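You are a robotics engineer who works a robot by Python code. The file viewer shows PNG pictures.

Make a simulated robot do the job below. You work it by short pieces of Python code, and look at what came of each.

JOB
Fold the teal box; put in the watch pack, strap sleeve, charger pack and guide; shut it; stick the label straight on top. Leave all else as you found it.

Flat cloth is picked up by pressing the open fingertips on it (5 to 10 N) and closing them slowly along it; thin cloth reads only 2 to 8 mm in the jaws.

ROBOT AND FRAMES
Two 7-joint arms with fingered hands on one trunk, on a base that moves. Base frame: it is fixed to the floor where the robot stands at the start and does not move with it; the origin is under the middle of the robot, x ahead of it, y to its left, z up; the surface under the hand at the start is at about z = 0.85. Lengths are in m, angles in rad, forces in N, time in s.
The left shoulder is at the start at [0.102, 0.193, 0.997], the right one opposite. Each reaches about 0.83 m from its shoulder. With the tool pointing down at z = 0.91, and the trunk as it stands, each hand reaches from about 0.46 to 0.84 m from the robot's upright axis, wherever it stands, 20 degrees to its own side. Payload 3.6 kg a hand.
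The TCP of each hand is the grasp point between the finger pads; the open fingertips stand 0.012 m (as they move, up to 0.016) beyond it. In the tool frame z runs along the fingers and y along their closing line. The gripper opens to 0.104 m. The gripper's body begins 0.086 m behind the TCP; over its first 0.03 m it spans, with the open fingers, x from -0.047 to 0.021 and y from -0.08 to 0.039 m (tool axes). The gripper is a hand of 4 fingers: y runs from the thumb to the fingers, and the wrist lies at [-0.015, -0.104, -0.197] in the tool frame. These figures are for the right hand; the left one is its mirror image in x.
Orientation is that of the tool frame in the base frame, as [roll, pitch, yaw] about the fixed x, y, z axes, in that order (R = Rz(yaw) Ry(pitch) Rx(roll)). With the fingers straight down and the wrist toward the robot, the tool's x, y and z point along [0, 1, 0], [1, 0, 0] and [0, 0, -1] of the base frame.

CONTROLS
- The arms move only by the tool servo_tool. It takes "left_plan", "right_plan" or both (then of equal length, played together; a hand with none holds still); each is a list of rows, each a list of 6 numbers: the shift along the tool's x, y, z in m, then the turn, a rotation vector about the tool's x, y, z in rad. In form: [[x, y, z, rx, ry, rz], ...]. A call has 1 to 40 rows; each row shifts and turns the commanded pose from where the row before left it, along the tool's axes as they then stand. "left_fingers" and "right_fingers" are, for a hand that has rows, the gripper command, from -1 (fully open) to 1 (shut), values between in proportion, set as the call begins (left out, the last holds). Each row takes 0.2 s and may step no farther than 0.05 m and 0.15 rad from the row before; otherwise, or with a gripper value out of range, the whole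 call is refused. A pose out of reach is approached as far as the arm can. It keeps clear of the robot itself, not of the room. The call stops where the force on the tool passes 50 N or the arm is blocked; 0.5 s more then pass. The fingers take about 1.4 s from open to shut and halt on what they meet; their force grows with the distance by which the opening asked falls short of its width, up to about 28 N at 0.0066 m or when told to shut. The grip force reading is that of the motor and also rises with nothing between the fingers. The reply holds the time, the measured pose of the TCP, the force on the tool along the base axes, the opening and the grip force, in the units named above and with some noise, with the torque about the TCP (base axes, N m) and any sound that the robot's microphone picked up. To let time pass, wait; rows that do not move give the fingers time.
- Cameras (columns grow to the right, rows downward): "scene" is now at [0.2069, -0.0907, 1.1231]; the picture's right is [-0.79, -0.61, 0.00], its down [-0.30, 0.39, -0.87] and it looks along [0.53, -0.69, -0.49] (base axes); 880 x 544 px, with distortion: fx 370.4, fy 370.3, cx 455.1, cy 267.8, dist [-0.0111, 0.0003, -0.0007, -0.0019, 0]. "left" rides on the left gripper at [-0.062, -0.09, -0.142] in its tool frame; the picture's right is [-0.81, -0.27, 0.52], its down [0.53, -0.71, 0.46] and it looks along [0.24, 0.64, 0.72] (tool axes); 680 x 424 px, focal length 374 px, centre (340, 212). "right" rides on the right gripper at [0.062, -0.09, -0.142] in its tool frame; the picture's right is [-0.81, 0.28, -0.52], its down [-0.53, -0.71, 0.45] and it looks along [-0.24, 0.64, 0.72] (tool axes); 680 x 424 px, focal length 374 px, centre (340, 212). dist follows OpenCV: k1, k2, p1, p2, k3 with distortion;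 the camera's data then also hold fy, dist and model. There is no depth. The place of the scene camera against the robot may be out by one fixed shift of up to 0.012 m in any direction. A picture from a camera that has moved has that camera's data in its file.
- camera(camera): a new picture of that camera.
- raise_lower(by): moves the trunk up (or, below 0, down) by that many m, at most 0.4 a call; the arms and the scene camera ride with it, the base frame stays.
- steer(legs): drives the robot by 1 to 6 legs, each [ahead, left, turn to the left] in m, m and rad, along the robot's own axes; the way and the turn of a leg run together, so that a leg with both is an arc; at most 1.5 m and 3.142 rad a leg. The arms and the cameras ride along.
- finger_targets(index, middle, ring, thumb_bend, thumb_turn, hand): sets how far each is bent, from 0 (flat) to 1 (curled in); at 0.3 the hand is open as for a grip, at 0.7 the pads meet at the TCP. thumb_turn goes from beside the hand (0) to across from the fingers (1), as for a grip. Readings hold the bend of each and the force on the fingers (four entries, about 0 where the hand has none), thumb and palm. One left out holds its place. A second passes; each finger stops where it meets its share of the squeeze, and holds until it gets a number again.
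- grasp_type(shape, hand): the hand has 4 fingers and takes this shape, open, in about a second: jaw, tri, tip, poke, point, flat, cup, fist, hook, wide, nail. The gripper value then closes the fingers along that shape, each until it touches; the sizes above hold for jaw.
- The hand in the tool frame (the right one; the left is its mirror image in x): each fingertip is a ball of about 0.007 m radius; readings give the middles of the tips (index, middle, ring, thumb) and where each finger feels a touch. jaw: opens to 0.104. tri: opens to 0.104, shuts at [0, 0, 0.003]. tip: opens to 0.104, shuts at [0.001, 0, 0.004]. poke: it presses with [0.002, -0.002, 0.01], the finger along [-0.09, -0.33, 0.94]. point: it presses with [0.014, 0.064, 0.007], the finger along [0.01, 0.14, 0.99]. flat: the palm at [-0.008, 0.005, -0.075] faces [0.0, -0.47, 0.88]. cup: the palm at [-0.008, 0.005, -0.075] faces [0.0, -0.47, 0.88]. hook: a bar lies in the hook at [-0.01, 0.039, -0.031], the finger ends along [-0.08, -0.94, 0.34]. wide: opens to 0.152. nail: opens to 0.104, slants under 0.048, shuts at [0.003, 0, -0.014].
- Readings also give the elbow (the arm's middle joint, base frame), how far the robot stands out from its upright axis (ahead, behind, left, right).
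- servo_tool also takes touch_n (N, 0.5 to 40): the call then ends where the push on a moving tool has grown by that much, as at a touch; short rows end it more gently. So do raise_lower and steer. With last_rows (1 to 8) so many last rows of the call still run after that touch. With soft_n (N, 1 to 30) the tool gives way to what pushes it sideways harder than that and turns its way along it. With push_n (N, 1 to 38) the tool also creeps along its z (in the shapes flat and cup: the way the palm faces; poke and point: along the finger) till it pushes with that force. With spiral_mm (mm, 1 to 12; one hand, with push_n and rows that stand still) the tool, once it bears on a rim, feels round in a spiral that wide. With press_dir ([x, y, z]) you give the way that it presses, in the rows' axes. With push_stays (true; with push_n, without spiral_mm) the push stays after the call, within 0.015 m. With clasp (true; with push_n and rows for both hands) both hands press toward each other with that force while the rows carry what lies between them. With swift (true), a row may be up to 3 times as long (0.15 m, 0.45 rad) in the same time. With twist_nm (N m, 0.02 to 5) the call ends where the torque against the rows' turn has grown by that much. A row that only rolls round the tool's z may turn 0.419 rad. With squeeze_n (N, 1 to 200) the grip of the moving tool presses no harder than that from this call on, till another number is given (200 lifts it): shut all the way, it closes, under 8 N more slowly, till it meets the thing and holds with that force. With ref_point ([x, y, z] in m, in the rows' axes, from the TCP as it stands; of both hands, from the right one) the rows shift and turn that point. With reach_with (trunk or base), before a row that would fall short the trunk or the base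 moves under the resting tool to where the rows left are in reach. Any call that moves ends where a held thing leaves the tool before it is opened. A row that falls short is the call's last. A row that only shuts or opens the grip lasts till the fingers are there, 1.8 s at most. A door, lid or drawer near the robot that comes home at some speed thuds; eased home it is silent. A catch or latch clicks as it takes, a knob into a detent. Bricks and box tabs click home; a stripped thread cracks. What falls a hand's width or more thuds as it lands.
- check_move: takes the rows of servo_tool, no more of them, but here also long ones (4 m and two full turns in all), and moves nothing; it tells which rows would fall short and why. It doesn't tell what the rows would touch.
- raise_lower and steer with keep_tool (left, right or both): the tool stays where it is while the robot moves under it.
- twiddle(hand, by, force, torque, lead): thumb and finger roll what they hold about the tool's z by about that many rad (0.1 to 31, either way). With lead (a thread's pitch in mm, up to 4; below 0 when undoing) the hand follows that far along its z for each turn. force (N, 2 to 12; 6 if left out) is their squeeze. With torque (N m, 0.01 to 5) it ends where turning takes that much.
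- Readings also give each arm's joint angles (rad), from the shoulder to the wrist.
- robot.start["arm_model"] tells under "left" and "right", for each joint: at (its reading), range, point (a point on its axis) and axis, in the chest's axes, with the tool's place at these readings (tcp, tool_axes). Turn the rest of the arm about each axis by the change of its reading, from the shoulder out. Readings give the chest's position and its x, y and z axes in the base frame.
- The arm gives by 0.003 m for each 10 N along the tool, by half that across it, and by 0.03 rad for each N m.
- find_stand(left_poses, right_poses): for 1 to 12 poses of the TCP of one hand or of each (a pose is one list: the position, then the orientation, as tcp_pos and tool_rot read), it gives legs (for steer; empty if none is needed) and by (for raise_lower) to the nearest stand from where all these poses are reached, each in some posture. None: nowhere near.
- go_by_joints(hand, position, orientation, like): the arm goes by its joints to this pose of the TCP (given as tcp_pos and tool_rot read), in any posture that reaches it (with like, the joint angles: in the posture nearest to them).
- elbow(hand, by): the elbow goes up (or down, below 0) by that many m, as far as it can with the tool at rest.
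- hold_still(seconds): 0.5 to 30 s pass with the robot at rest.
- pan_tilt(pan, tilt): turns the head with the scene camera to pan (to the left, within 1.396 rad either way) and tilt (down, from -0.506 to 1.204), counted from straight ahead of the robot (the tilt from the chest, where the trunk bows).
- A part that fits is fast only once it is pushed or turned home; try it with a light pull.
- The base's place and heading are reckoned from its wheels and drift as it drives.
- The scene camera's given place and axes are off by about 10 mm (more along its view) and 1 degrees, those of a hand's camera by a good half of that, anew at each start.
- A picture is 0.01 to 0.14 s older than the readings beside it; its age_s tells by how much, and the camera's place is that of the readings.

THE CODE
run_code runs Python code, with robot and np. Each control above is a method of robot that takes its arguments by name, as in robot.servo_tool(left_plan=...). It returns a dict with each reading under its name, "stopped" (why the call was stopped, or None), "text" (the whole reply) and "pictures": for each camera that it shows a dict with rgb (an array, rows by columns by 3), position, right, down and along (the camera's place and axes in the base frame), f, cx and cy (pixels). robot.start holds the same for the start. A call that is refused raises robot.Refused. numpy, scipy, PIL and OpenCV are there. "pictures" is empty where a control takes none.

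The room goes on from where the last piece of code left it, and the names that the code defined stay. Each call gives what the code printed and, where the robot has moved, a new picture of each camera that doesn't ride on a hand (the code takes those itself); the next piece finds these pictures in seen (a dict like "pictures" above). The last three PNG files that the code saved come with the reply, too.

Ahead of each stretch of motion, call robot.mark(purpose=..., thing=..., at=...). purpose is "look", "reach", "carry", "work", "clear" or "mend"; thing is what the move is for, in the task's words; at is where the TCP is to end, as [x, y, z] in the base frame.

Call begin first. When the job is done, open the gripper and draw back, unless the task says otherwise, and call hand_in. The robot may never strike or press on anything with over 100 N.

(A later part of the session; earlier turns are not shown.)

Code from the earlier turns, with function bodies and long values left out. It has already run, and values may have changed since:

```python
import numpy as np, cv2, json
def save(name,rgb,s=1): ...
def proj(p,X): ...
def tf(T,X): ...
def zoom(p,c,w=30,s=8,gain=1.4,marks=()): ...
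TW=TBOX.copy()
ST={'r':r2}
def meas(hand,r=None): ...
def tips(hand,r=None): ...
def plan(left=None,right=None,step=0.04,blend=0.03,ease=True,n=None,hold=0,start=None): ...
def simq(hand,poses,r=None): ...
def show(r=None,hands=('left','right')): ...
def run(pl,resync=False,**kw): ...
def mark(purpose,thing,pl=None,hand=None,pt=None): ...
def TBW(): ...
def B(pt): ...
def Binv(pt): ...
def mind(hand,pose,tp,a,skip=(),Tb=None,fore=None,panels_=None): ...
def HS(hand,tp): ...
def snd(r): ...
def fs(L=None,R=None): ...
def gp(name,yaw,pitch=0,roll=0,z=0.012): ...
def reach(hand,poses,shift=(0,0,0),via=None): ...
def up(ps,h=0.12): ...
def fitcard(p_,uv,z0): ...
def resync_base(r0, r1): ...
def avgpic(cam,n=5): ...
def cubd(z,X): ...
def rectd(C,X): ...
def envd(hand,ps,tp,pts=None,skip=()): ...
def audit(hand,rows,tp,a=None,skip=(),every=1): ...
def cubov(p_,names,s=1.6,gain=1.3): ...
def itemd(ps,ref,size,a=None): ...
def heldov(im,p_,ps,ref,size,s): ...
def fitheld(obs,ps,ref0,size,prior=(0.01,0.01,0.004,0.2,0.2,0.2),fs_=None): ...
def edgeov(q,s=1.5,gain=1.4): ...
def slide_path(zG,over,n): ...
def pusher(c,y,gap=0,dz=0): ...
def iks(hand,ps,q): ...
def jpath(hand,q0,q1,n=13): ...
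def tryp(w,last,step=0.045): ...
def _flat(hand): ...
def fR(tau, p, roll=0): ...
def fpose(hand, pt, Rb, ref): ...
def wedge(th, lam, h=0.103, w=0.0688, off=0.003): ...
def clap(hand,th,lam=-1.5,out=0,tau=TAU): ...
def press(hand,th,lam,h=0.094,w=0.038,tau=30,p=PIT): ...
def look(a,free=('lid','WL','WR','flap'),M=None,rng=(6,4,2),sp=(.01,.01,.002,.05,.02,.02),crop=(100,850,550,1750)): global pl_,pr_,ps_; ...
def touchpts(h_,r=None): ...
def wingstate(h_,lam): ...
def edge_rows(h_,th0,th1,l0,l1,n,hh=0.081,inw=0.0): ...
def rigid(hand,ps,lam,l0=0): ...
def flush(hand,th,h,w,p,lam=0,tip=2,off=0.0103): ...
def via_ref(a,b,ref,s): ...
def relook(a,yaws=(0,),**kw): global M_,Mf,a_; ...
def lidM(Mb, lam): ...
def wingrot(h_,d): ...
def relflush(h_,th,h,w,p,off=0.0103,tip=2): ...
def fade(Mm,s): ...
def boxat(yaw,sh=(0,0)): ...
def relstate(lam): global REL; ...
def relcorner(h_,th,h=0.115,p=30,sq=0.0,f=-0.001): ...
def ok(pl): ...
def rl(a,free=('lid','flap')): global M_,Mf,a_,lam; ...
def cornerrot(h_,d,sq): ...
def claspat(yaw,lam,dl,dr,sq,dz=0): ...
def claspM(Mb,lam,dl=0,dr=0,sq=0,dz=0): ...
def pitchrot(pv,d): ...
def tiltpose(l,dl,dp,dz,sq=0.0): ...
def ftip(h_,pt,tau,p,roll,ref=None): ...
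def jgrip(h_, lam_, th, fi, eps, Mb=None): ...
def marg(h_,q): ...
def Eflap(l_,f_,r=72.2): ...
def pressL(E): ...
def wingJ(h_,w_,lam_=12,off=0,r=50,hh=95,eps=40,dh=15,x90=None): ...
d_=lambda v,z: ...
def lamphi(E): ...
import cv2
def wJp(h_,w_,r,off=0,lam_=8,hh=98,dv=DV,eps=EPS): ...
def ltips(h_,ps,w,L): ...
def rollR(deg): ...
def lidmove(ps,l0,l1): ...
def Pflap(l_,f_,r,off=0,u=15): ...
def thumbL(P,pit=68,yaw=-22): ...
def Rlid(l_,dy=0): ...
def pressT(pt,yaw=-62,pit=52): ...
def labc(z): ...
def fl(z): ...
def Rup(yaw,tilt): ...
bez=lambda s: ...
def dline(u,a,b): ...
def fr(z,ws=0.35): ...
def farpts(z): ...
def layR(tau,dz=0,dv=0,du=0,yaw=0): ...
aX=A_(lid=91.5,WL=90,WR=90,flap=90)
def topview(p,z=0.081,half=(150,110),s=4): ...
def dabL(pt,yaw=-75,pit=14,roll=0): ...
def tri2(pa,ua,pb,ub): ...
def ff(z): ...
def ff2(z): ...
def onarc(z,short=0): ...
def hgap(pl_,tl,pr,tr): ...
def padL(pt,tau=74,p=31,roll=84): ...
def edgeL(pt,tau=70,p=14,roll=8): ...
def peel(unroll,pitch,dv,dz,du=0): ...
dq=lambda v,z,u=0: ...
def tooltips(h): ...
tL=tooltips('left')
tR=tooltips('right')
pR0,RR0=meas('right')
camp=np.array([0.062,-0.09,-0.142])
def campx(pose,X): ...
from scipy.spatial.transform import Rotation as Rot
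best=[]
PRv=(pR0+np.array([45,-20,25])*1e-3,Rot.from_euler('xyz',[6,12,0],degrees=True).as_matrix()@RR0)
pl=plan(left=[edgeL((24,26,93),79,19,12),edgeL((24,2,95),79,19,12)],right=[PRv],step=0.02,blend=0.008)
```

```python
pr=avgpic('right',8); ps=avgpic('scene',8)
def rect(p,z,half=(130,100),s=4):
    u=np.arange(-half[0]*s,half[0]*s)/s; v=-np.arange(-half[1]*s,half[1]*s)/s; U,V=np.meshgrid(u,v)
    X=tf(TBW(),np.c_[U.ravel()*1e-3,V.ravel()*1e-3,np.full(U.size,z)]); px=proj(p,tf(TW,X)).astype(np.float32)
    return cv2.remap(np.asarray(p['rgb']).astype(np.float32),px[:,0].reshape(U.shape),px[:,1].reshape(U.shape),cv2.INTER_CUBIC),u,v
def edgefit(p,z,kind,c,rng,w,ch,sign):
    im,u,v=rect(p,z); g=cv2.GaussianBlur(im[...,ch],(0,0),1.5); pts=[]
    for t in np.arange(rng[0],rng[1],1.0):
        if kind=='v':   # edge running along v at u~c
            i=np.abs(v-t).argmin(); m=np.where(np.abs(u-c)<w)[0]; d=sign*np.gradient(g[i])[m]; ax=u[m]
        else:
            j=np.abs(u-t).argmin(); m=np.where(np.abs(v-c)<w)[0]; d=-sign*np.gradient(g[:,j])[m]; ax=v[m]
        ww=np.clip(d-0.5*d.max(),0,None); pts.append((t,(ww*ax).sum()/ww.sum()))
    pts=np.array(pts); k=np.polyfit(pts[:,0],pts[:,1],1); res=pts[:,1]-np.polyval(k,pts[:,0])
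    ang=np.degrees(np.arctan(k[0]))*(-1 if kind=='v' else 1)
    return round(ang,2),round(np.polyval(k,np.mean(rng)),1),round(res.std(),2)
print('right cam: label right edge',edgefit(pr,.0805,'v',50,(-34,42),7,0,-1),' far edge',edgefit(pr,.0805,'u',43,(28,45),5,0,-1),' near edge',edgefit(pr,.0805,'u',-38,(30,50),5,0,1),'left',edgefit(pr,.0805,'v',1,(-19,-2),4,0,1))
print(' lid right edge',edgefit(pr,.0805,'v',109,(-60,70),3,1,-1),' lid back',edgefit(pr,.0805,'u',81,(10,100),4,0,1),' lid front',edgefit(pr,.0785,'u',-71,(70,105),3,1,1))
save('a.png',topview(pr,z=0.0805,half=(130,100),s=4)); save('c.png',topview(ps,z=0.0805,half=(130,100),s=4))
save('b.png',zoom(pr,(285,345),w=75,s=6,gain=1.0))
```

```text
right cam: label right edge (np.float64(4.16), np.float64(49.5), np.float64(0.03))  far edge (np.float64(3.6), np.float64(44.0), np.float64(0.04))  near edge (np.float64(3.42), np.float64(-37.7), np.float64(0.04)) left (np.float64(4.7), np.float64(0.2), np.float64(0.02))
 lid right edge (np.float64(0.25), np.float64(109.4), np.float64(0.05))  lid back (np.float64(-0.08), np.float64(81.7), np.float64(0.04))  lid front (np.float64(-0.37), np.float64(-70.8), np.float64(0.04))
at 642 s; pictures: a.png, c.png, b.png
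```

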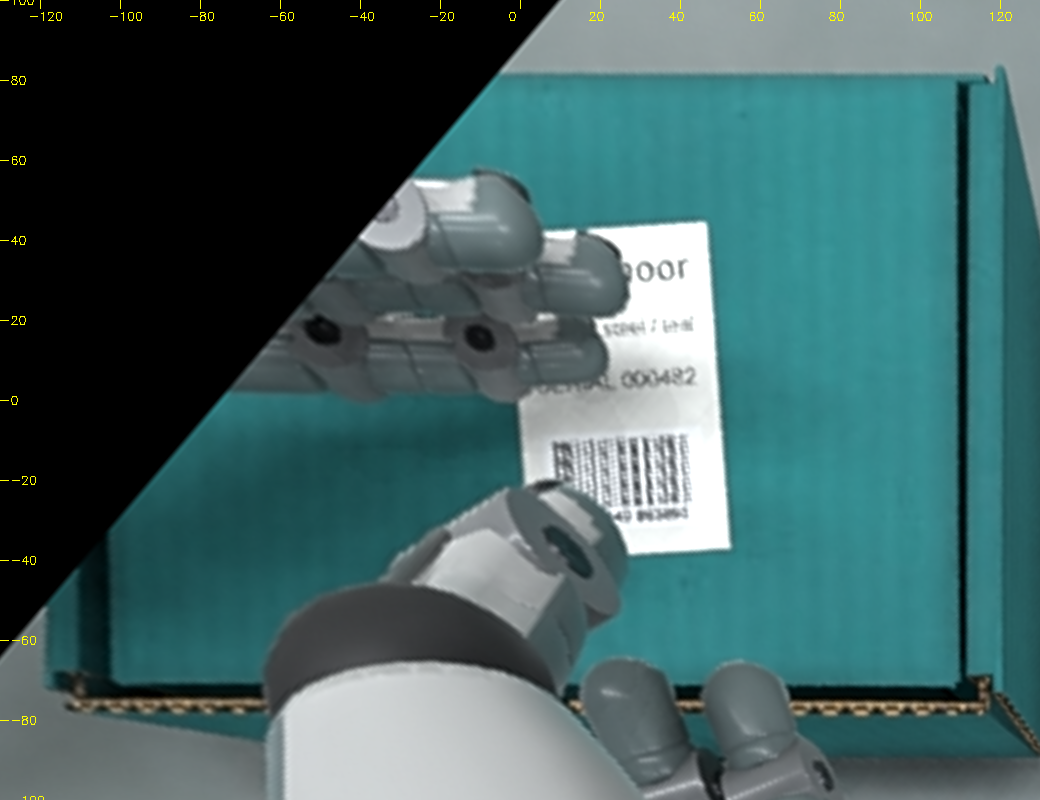

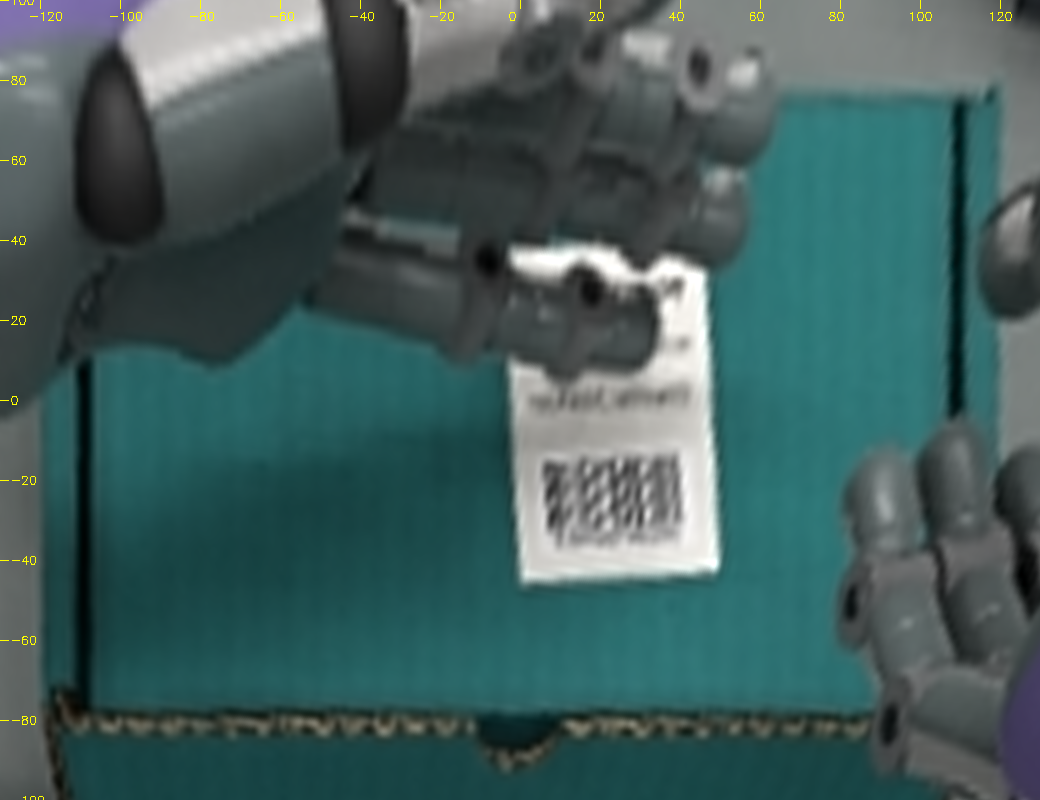

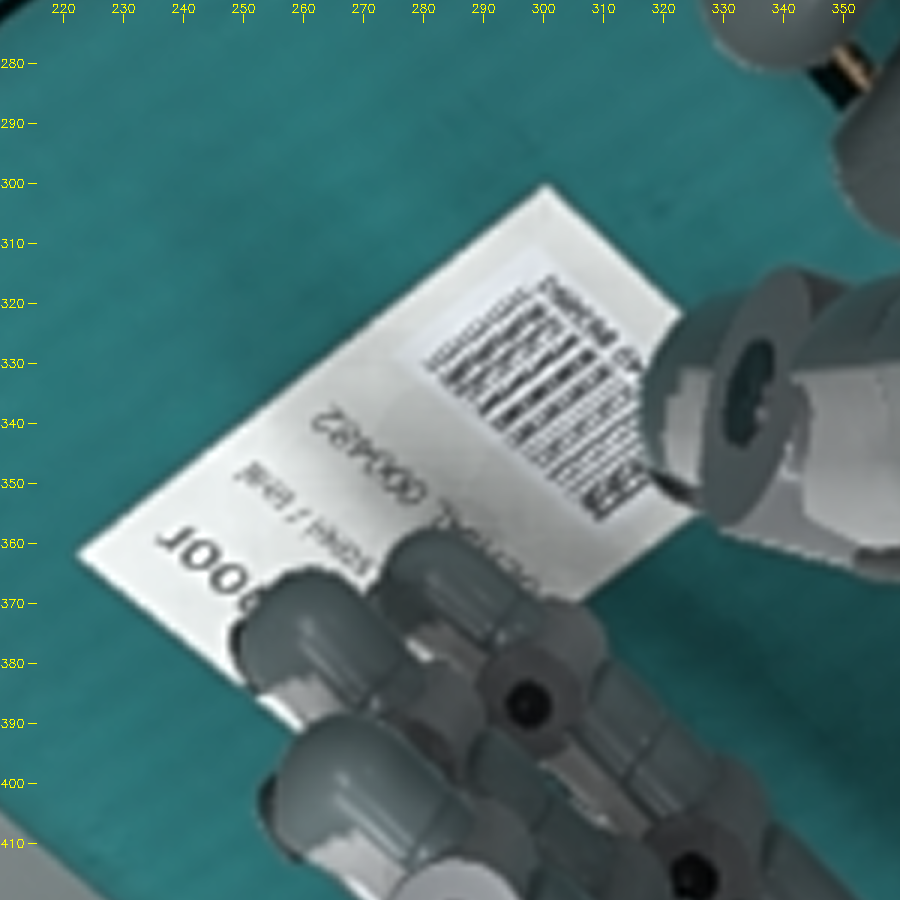

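```python
pl=plan(left=[edgeL((27,-27,92),79,19,12),edgeL((27,-27,80.5),79,19,12)],step=0.012,blend=0.008,hold=2)
print(len(pl['left']))
if ok(pl):
    mark('work','label',pl,'left')
    r=run(pl); show(r,('left',))
    print('ring',(Binv(tips('left')[2])*1000).round(1),[None if t is None else (Binv(t)*1000).round(1) for t in touchpts('left')])
    pr=avgpic('right',5); ps=avgpic('scene',3)
    save('a.png',topview(pr,z=0.0805,half=(130,100),s=4))
    save('b.png',zoom(pr,(285,345),w=75,s=6,gain=1.0))
    save('c.png',zoom(ps,(485,240),w=50,s=8))
    print('label right edge',edgefit(pr,.0805,'v',50,(-34,42),7,0,-1),' far edge',edgefit(pr,.0805,'u',43,(25,45),5,0,-1),' lid right edge',edgefit(pr,.0805,'v',109,(-60,70),3,1,-1),' lid back',edgefit(pr,.0805,'u',81,(10,100),4,0,1))
```

```text
7
every row is in reach
t 644.1 stopped: None {'left_mean force': [0.49, 0.33, 1.19], 'left_touch': [None, None, [0.0374, 0.097, -0.0219], None], 'right_mean force': [0.18, 0.52, -0.05], "left joints allow a turn about the tool's z of": [1.222, -0.524]}
  left tcp [ 73.4 -43.6 114.8] cmd err [-1.9  0.5  1.5] ypr [-14.1 -17.3 -67.8] F [-0.2  0.1  0.8] gap 0.0003 ff [0.1, 0.0, 1.4, 0.1, 0.1, 0.1] bend [0.0, 0.0, 0.0, 0.7, 0.0]
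     tips [[106.3, 50.9, 123.7], [107.5, 57.5, 99.9], [91.2, 55.2, 83.0], [79.9, 25.4, 162.8]] elbow [-300. -233.  318.] q [ 1.85  0.61 -1.97  1.44  0.01  0.6   2.67]
ring [ 25.6 -25.6  83. ] [None, None, array([ 25.3, -26.6,  77.2]), None]
label right edge (np.float64(4.19), np.float64(49.5), np.float64(0.03))  far edge (np.float64(3.47), np.float64(43.9), np.float64(0.03))  lid right edge (np.float64(0.26), np.float64(109.4), np.float64(0.05))  lid back (np.float64(-0.08), np.float64(81.6), np.float64(0.04))
at 644 s; pictures: scene, a.png, b.png, c.png
```

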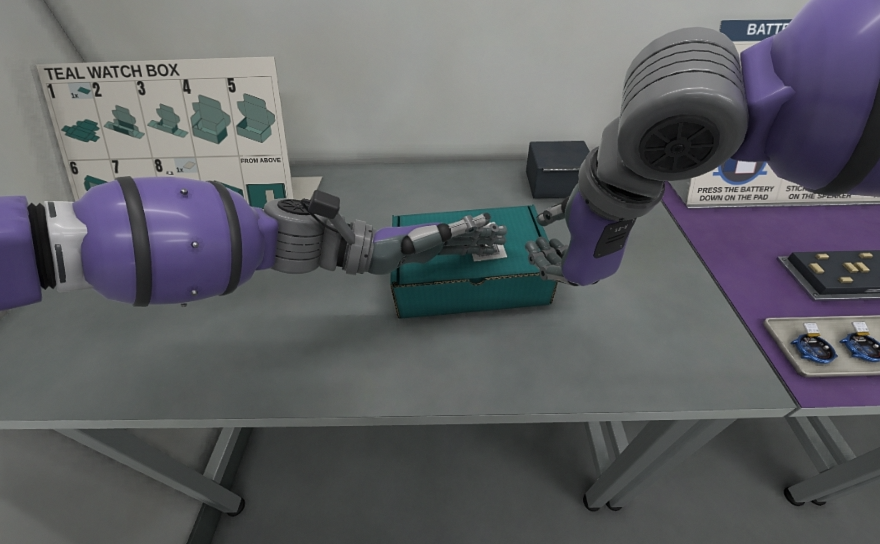

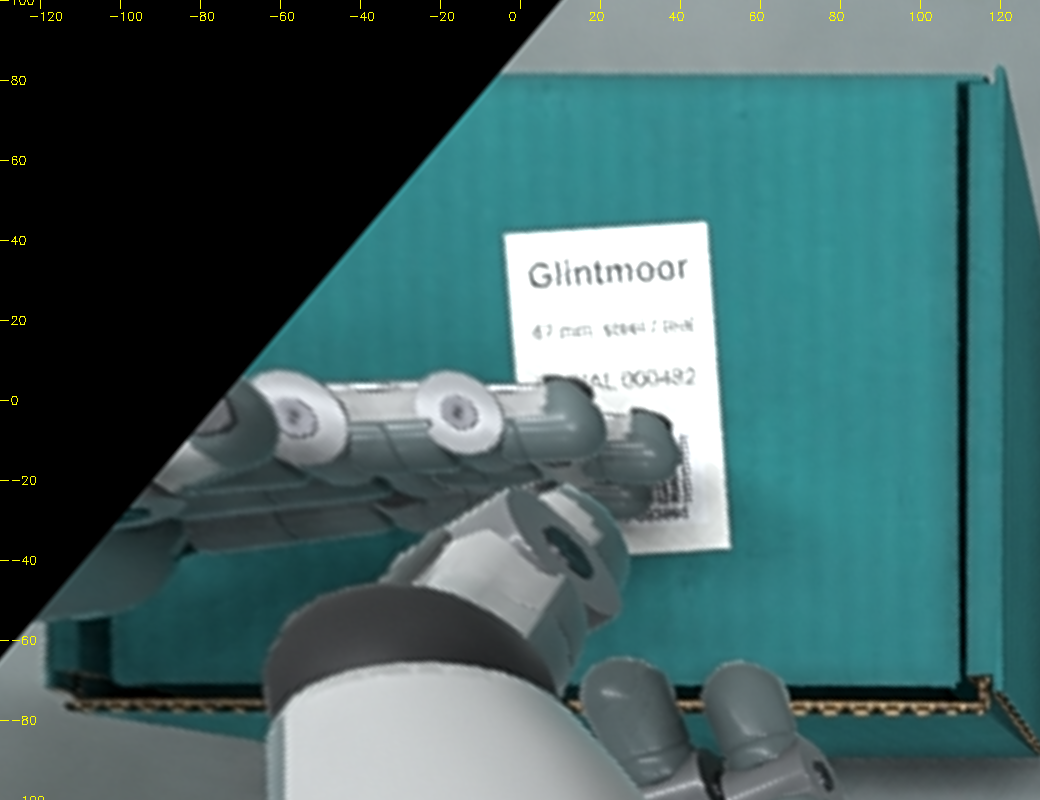

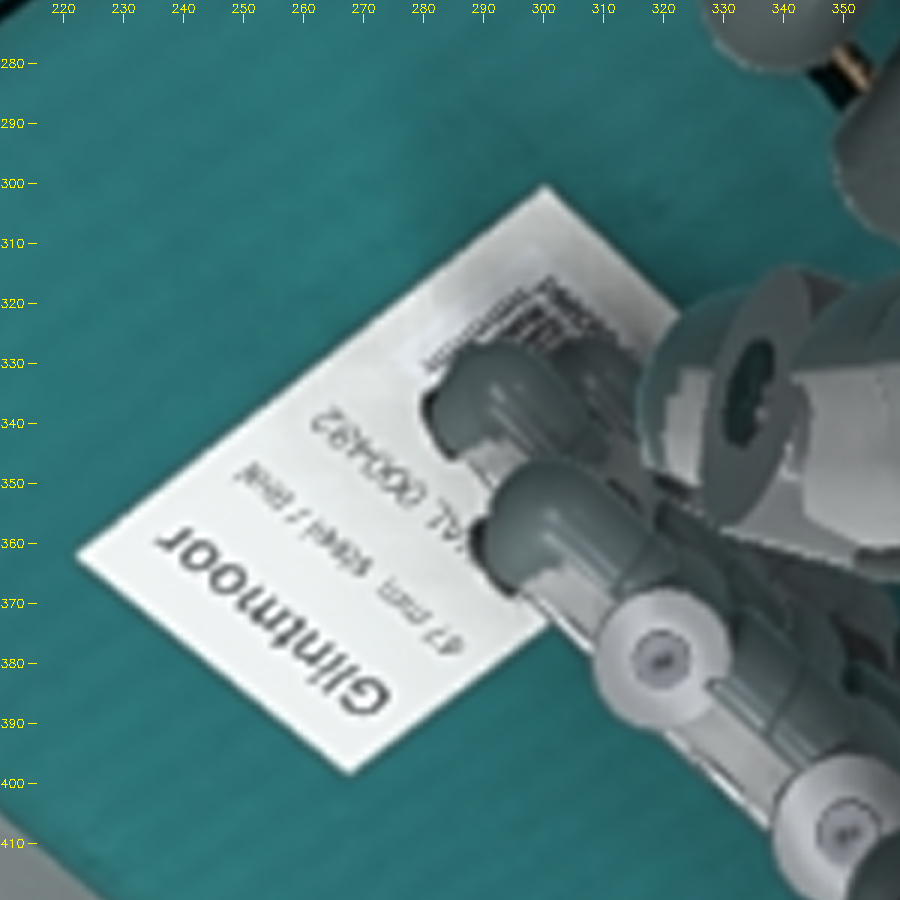

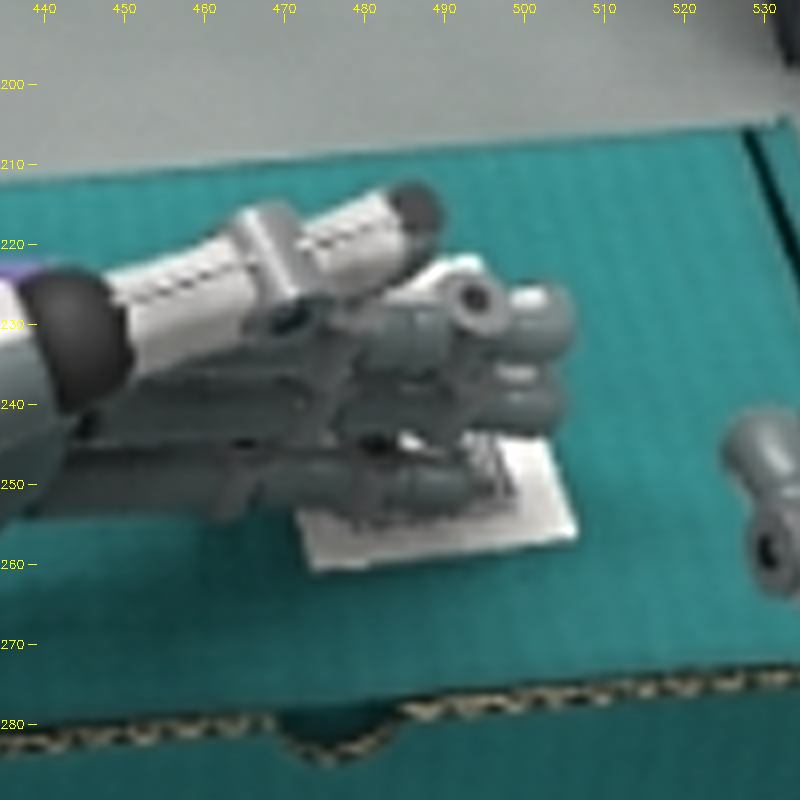

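```python
def rotz_about(pose,c,deg):
    Rz=Rot.from_euler('z',deg,degrees=True).as_matrix(); return (c+Rz@(pose[0]-c),Rz@pose[1])
c0=B(np.array([22,29,80])*1e-3); P0=edgeL((27,-27,79.5),79,19,12)
pl={'left':[rotz_about(P0,c0,-a) for a in (1.0,2.2,3.3,4.0,4.0,4.0)]}
mark('work','label',pl,'left')
r=run(pl); show(r,('left',))
print('ring',(Binv(tips('left')[2])*1000).round(1),[None if t is None else (Binv(t)*1000).round(1) for t in touchpts('left')])
pr=avgpic('right',5)
save('a.png',topview(pr,z=0.0805,half=(130,100),s=4))
save('b.png',zoom(pr,(285,345),w=75,s=6,gain=1.0))
print('label right edge',edgefit(pr,.0805,'v',48,(-34,42),8,0,-1),' far edge',edgefit(pr,.0805,'u',43,(0,42),5,0,-1),' lid right edge',edgefit(pr,.0805,'v',108,(-60,70),5,1,-1),' lid back',edgefit(pr,.0805,'u',81,(10,100),4,0,1))
```

```text
t 645.7 stopped: None {'left_mean force': [-0.31, 0.44, 2.34], 'left_touch': [None, None, [0.0368, 0.1016, -0.0238], None], 'right_mean force': [-0.38, 0.03, -0.04], "left joints allow a turn about the tool's z of": [1.047, -0.524]}
  left tcp [ 63.2 -44.  114.4] cmd err [-1.5 -0.7  2.1] ypr [-19.2 -16.4 -68. ] F [0.9 0.3 2.8] gap 0.0003 ff [0.0, 0.0, 3.0, 0.0, 0.0, 0.0] bend [0.0, 0.0, 0.0, 0.7, 0.0]
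     tips [[103.1, 47.7, 123.9], [104.8, 54.3, 100.1], [88.4, 53.4, 83.1], [74.6, 24.1, 162.8]] elbow [-296. -225.  318.] q [ 1.85  0.59 -1.97  1.35 -0.01  0.73  2.66]
ring [ 22.6 -27.1  83.1] [None, None, array([ 24.4, -23.5,  78.1]), None]
label right edge (np.float64(4.17), np.float64(49.5), np.float64(0.05))  far edge (np.float64(3.57), np.float64(43.1), np.float64(0.05))  lid right edge (np.float64(0.26), np.float64(109.4), np.float64(0.05))  lid back (np.float64(-0.08), np.float64(81.6), np.float64(0.03))
at 646 s; pictures: scene, a.png, b.png
```

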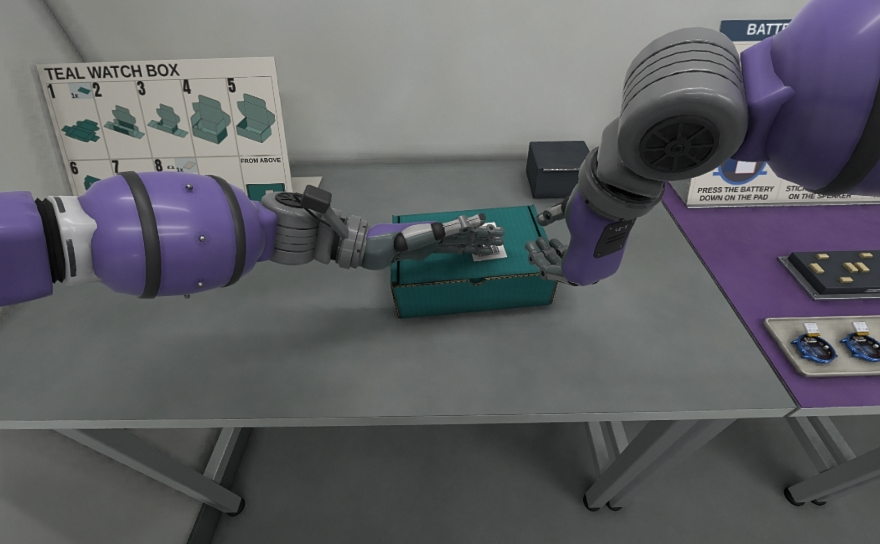

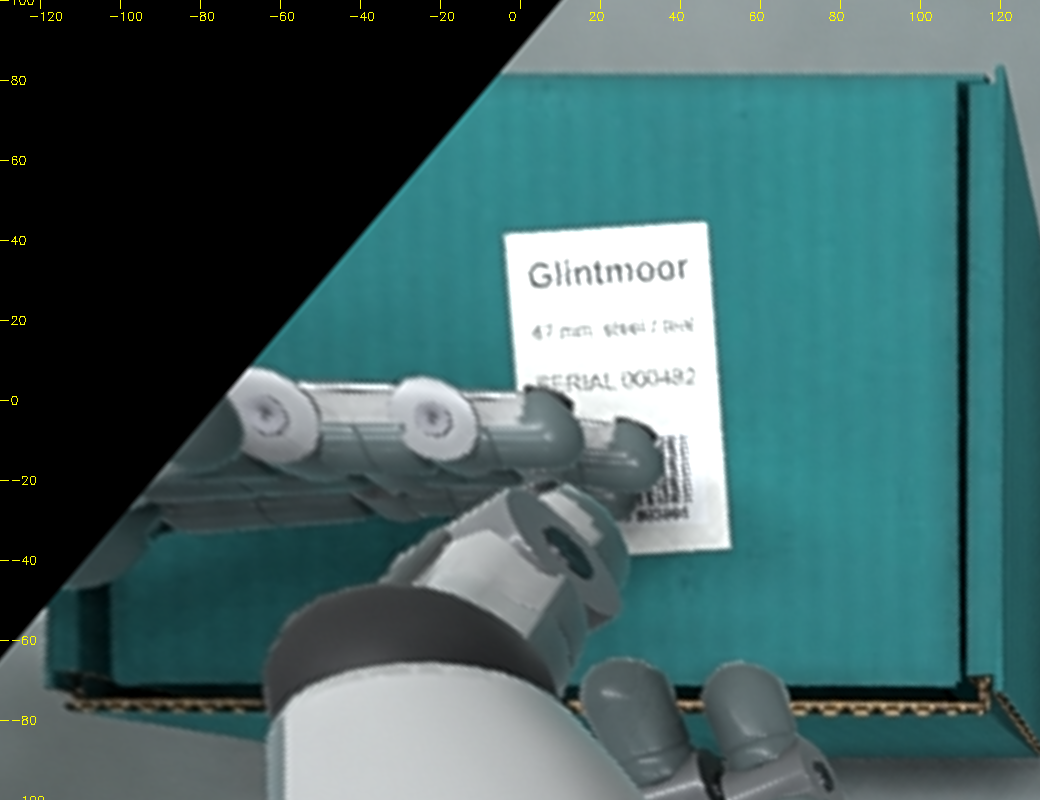

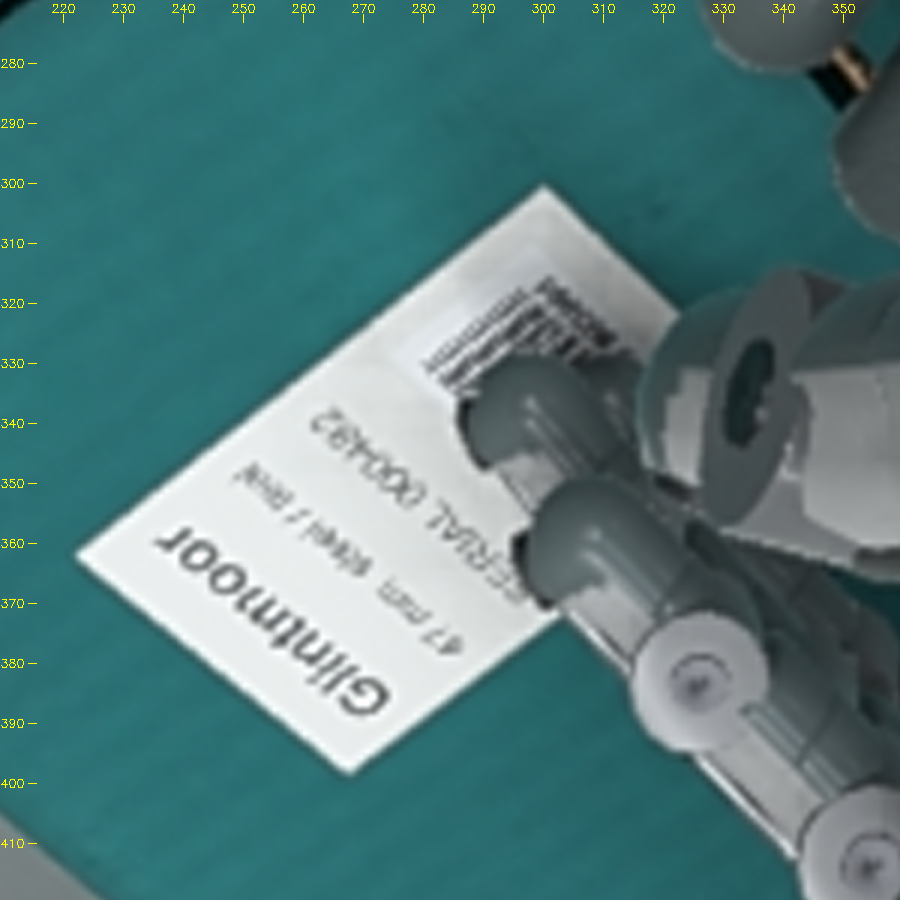

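```python
pl={'left':[edgeL((25,-27,z),82,19,12) for z in (76,72,69,67.5,67.5,67.5,67.5)]}
mark('work','label',pl,'left')
r=run(pl); show(r,('left',))
print('ring',(Binv(tips('left')[2])*1000).round(1),[None if t is None else (Binv(t)*1000).round(1) for t in touchpts('left')]); 
try: snd(r)
except Exception as e: print(e)
pr=avgpic('right',5); ps=avgpic('scene',3)
save('a.png',topview(pr,z=0.0805,half=(130,100),s=4))
save('b.png',zoom(pr,(285,345),w=75,s=6,gain=1.0))
save('c.png',zoom(ps,(485,240),w=50,s=8))
print('label right edge',edgefit(pr,.0805,'v',48,(-34,42),8,0,-1),' far edge',edgefit(pr,.0805,'u',43,(0,42),5,0,-1),' lid right edge',edgefit(pr,.0805,'v',108,(-60,70),5,1,-1),' lid back',edgefit(pr,.0805,'u',81,(10,100),4,0,1))
```

```text
t 647.6 stopped: None {'left_mean force': [2.11, 3.35, 10.74], 'left_touch': [None, None, [0.032, 0.1027, -0.0234], None], 'right_mean force': [-0.17, -0.02, -0.27], "left joints allow a turn about the tool's z of": [1.047, -0.524]}
  left tcp [ 66.2 -43.1 106.4] cmd err [-2.1  0.2  6.1] ypr [-21.9 -12.  -67.6] F [-2.7 -3.2 12.6] gap 0.0003 ff [0.1, 0.0, 12.4, 0.0, 0.0, 0.1] bend [0.0, 0.0, 0.0, 0.7, 0.0]
     tips [[103.7, 49.3, 118.8], [105.4, 56.6, 95.3], [91.2, 55.2, 81.2], [75.8, 23.8, 156.9]] elbow [-296. -232.  312.] q [ 1.82  0.6  -1.95  1.36 -0.01  0.69  2.62]
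ring [ 25.6 -25.7  81.2] [None, None, array([ 27.9, -21.4,  77.4]), None]
label right edge (np.float64(4.15), np.float64(49.2), np.float64(0.04))  far edge (np.float64(3.47), np.float64(42.4), np.float64(0.03))  lid right edge (np.float64(0.23), np.float64(109.1), np.float64(0.04))  lid back (np.float64(-0.16), np.float64(80.8), np.float64(0.04))
at 648 s; pictures: scene, a.png, b.png, c.png
```

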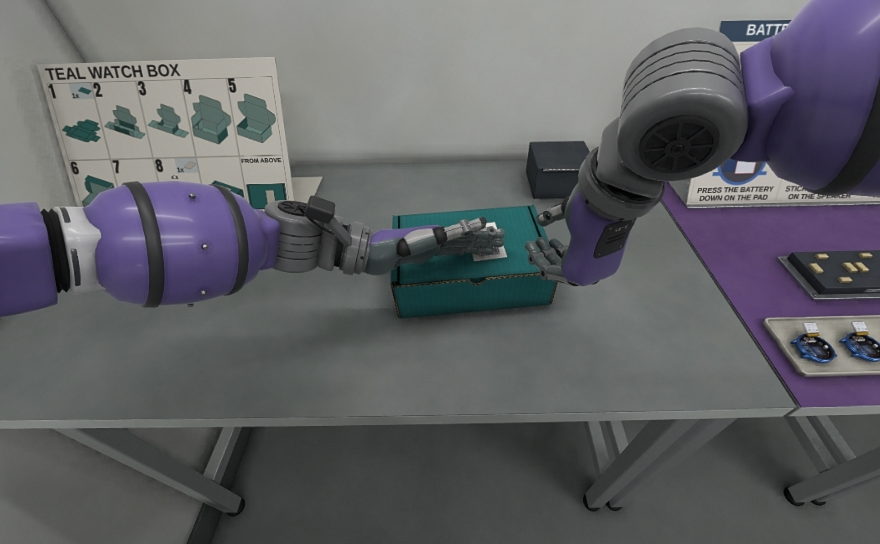

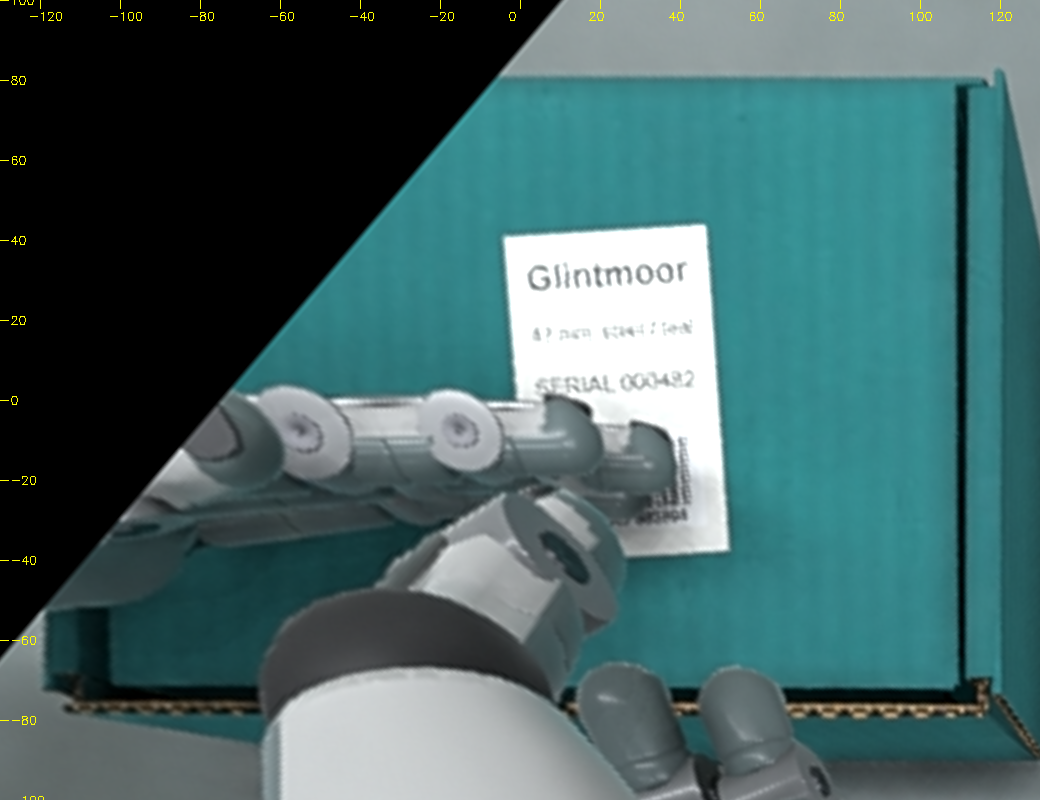

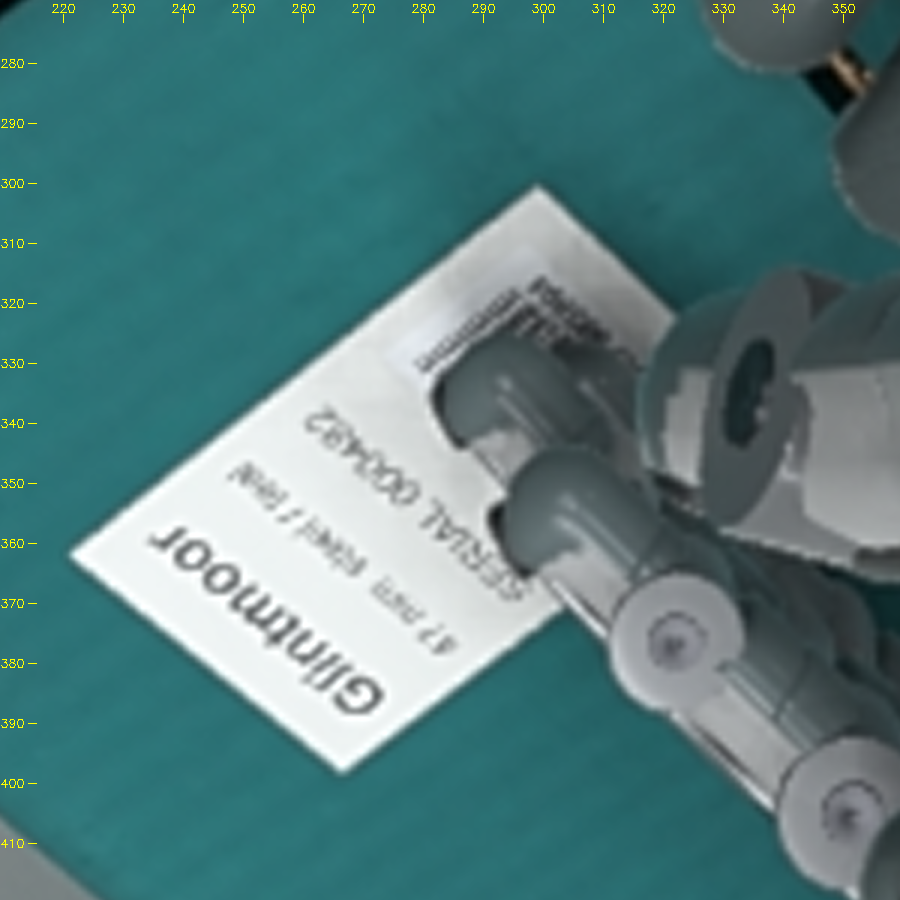

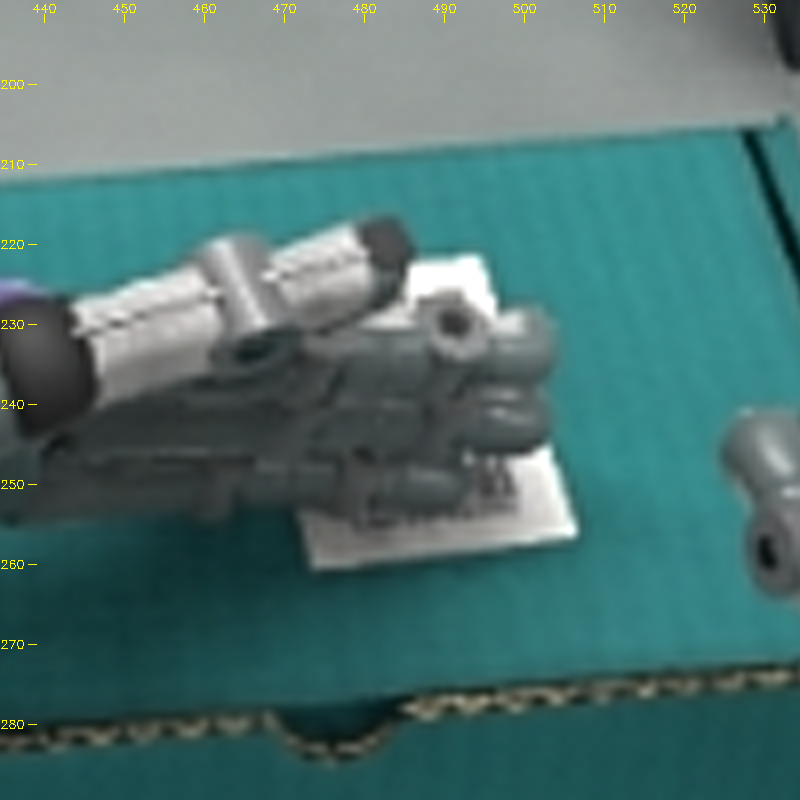

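```python
pl=plan(left=[edgeL((30,-28,71.5),82,19,12),edgeL((43,-29,71.5),82,19,12)],step=0.008,blend=0.004)
mark('work','label',pl,'left')
r=run(pl); show(r,('left',))
print('ring',(Binv(tips('left')[2])*1000).round(1),[None if t is None else (Binv(t)*1000).round(1) for t in touchpts('left')]); 
pr=avgpic('right',5)
save('a.png',topview(pr,z=0.0805,half=(130,100),s=4))
print('label right edge',edgefit(pr,.0805,'v',50,(5,42),10,0,-1),' far edge',edgefit(pr,.0805,'u',43,(10,42),5,0,-1),' lid right edge',edgefit(pr,.0805,'v',111,(-60,70),7,1,-1),' lid back',edgefit(pr,.0805,'u',81,(10,100),4,0,1))
```

```text
t 648.7 stopped: None {'left_touch': [None, None, [0.0386, 0.1038, -0.0233], None], "left joints allow a turn about the tool's z of": [1.047, -0.524]}
  left tcp [ 82.2 -40.9 111.8] cmd err [-4.2  1.8  7.5] ypr [-22.8 -10.3 -67.6] F [-4.8 -3.2 14.3] gap 0.0003 ff [0.0, 0.1, 14.0, 0.0, 0.0, 0.1] bend [0.0, 0.0, 0.0, 0.7, 0.0]
     tips [[118.6, 51.7, 125.3], [120.3, 59.3, 101.9], [103.6, 59.1, 81.8], [90.8, 25.5, 163.0]] elbow [-288. -224.  313.] q [ 1.83  0.57 -1.94  1.38 -0.    0.64  2.62]
ring [ 38.5 -23.5  81.8] [None, None, array([ 41.6, -18.7,  77.8]), None]
label right edge (np.float64(4.07), np.float64(47.7), np.float64(0.03))  far edge (np.float64(3.44), np.float64(42.7), np.float64(0.03))  lid right edge (np.float64(0.23), np.float64(109.0), np.float64(0.04))  lid back (np.float64(-0.08), np.float64(80.9), np.float64(0.03))
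at 649 s; pictures: scene, a.png
```

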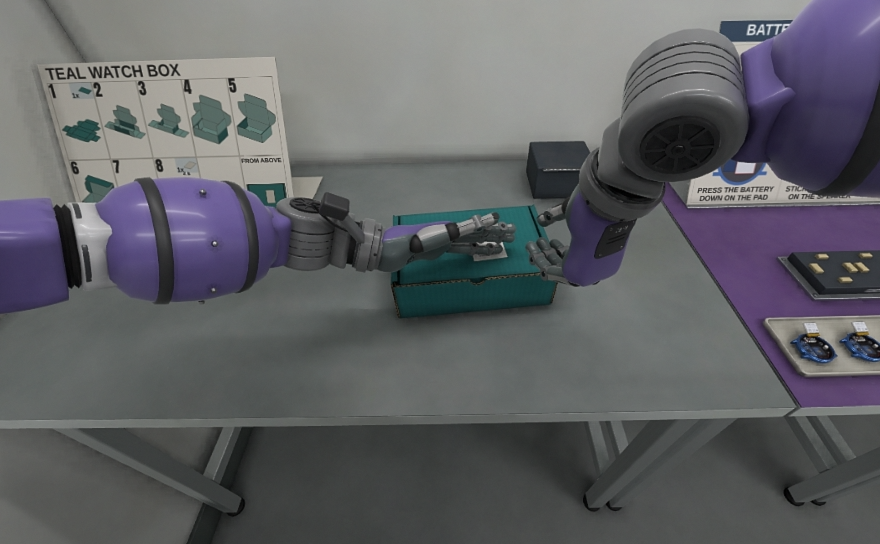

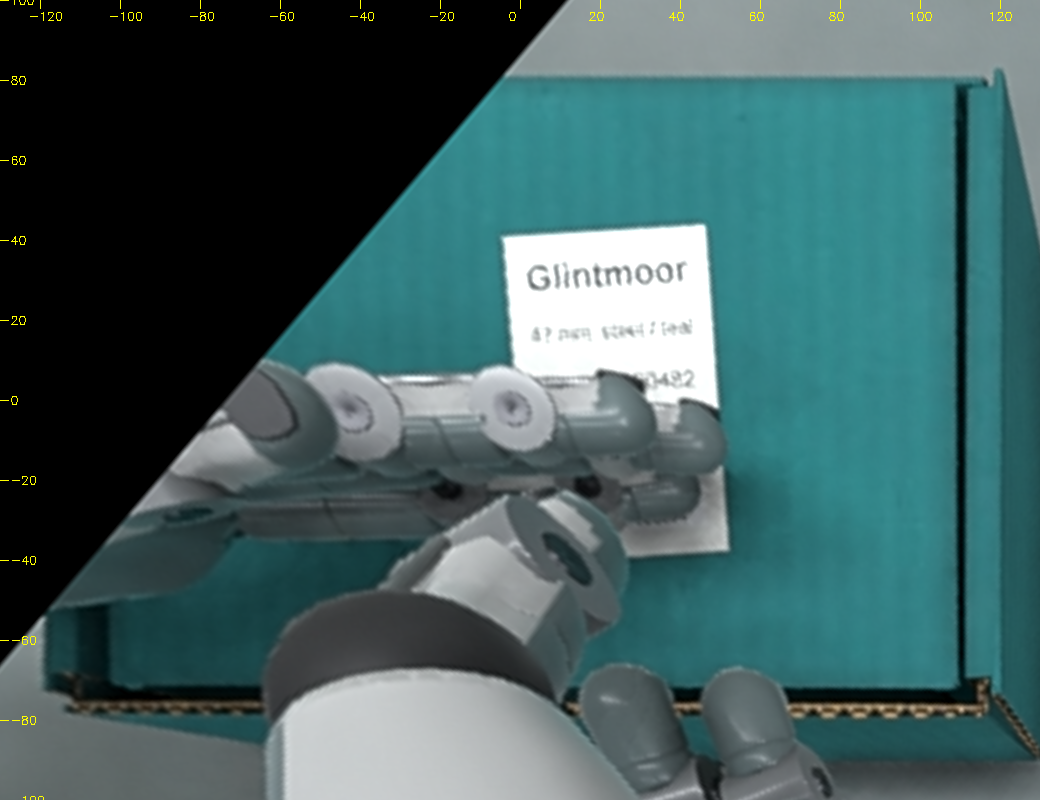

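```python
pl=plan(left=[edgeL((42,-26,73.5),82,19,12),edgeL((40,34,75),82,19,12),edgeL((4,31,74),82,19,12)],step=0.012,blend=0.006)
print(len(pl['left']))
if ok(pl):
    mark('work','label',pl,'left')
    r=run(pl); show(r,('left',))
    print('ring',(Binv(tips('left')[2])*1000).round(1),[None if t is None else (Binv(t)*1000).round(1) for t in touchpts('left')]); 
    pr=avgpic('right',5)
    save('a.png',topview(pr,z=0.0805,half=(130,100),s=4))
    print('label right edge',edgefit(pr,.0805,'v',50,(-30,42),10,0,-1),' lid right edge',edgefit(pr,.0805,'v',111,(-60,70),7,1,-1),' lid back',edgefit(pr,.0805,'u',82,(30,100),6,0,1))
```

```text
11
every row is in reach
t 651.4 stopped: None {'left_touch': [None, None, [0.0391, 0.1064, -0.0306], None], "left joints allow a turn about the tool's z of": [0.524, -0.349]}
  left tcp [ 41.   12.2 112.7] cmd err [1.7 1.  5.9] ypr [-22.7 -12.4 -68.2] F [5.6 0.9 9.1] gap 0.0003 ff [0.1, 0.0, 9.2, 0.0, 0.0, 0.0] bend [0.0, 0.0, 0.0, 0.7, 0.0]
     tips [[80.2, 103.9, 124.9], [82.2, 111.0, 101.3], [63.5, 120.6, 84.7], [51.4, 79.2, 162.8]] elbow [-261. -209.  303.] q [ 1.8   0.46 -1.94  0.97  0.    0.97  2.64]
ring [ 7.4 43.  84.7] [None, None, array([ 8.2, 44.6, 79.1]), None]
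label right edge (np.float64(4.27), np.float64(50.0), np.float64(0.04))  lid right edge (np.float64(0.34), np.float64(109.3), np.float64(0.05))  lid back (np.float64(-0.0), np.float64(87.5), np.float64(0.02))
at 651 s; pictures: scene, a.png
```

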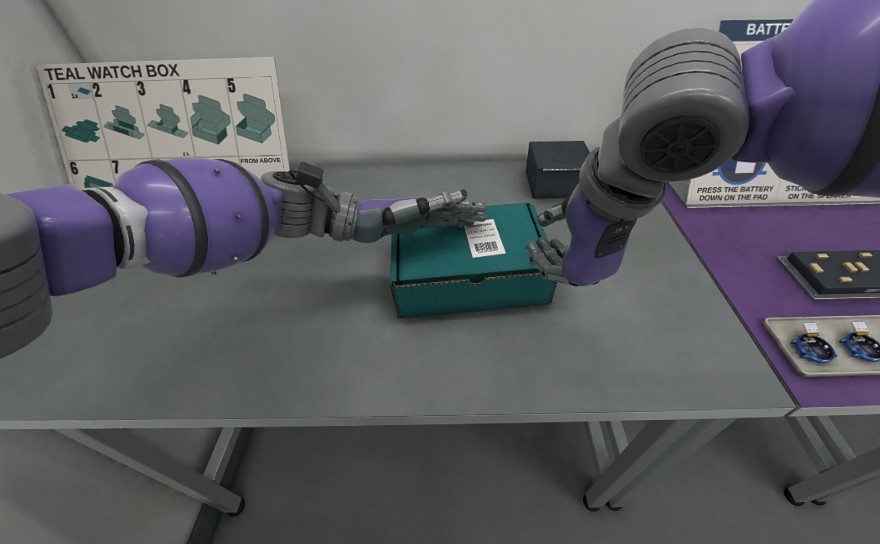

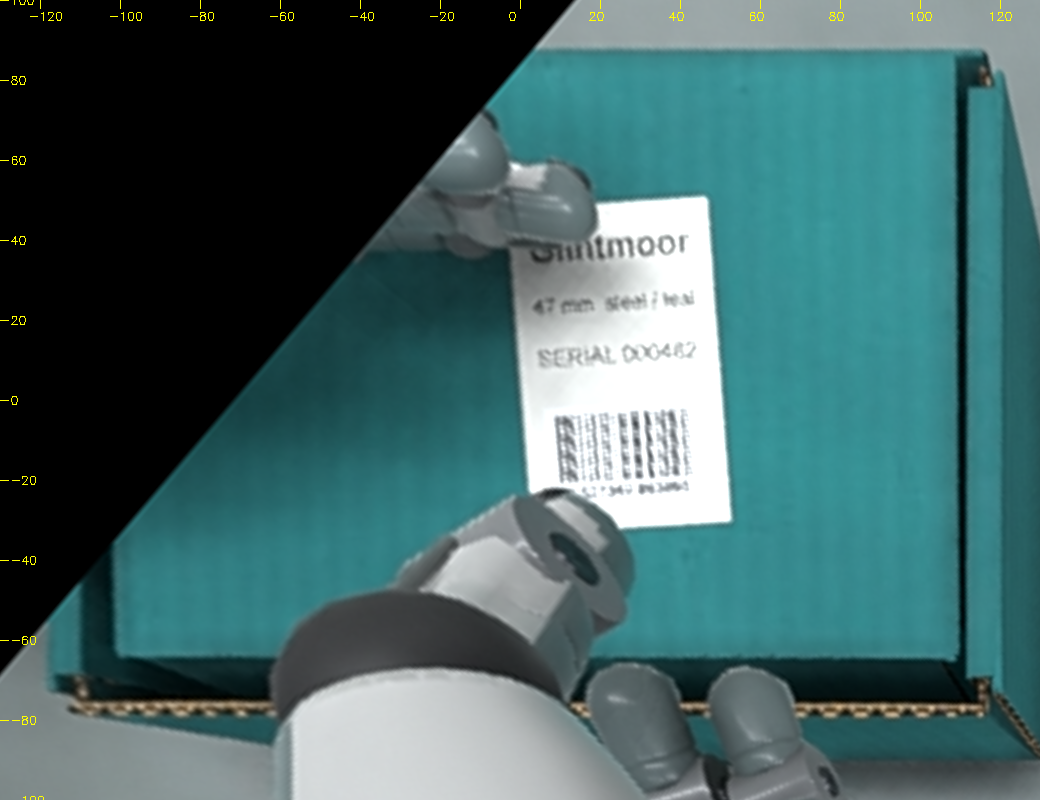

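```python
pl=plan(left=[edgeL((7,0,73),82,19,12),edgeL((10,-36,72),82,19,12)],step=0.012,blend=0.006)
print(len(pl['left']))
if ok(pl):
    mark('work','label',pl,'left')
    r=run(pl); show(r,('left',))
    print('ring',(Binv(tips('left')[2])*1000).round(1),[None if t is None else (Binv(t)*1000).round(1) for t in touchpts('left')]); 
    pr=avgpic('right',5); ps=avgpic('scene',3)
    save('a.png',topview(pr,z=0.0805,half=(130,100),s=4)); save('c.png',zoom(ps,(475,260),w=95,s=5))
    print('label right edge',edgefit(pr,.0805,'v',50,(-30,38),10,0,-1),' lid right edge',edgefit(pr,.0805,'v',111,(-60,70),7,1,-1),' lid back',edgefit(pr,.0805,'u',82,(30,100),7,0,1))
```

```text
7
every row is in reach
t 653.4 stopped: None {'left_touch': [None, None, [0.035, 0.1003, -0.0208], None], "left joints allow a turn about the tool's z of": [1.047, -0.524]}
  left tcp [ 54.3 -50.4 111.6] cmd err [-0.3  3.8  6.8] ypr [-22.6 -10.7 -67.6] F [-0.2  6.1 11.7] gap 0.0003 ff [0.1, 0.0, 15.9, 0.1, 0.1, 0.0] bend [0.0, 0.0, 0.02, 0.7, 0.0]
     tips [[91.0, 42.2, 124.9], [92.7, 49.7, 101.4], [77.6, 46.5, 84.2], [63.1, 16.1, 162.6]] elbow [-313. -239.  313.] q [ 1.82  0.65 -1.94  1.41 -0.02  0.68  2.62]
ring [ 11.  -32.3  84.2] [None, None, array([ 13.6, -29.3,  80. ]), None]
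label right edge (np.float64(2.43), np.float64(50.4), np.float64(2.97))  lid right edge (np.float64(1.19), np.float64(113.0), np.float64(2.51))  lid back (np.float64(-5.05), np.float64(82.5), np.float64(3.08))
at 653 s; pictures: scene, a.png, c.png
```

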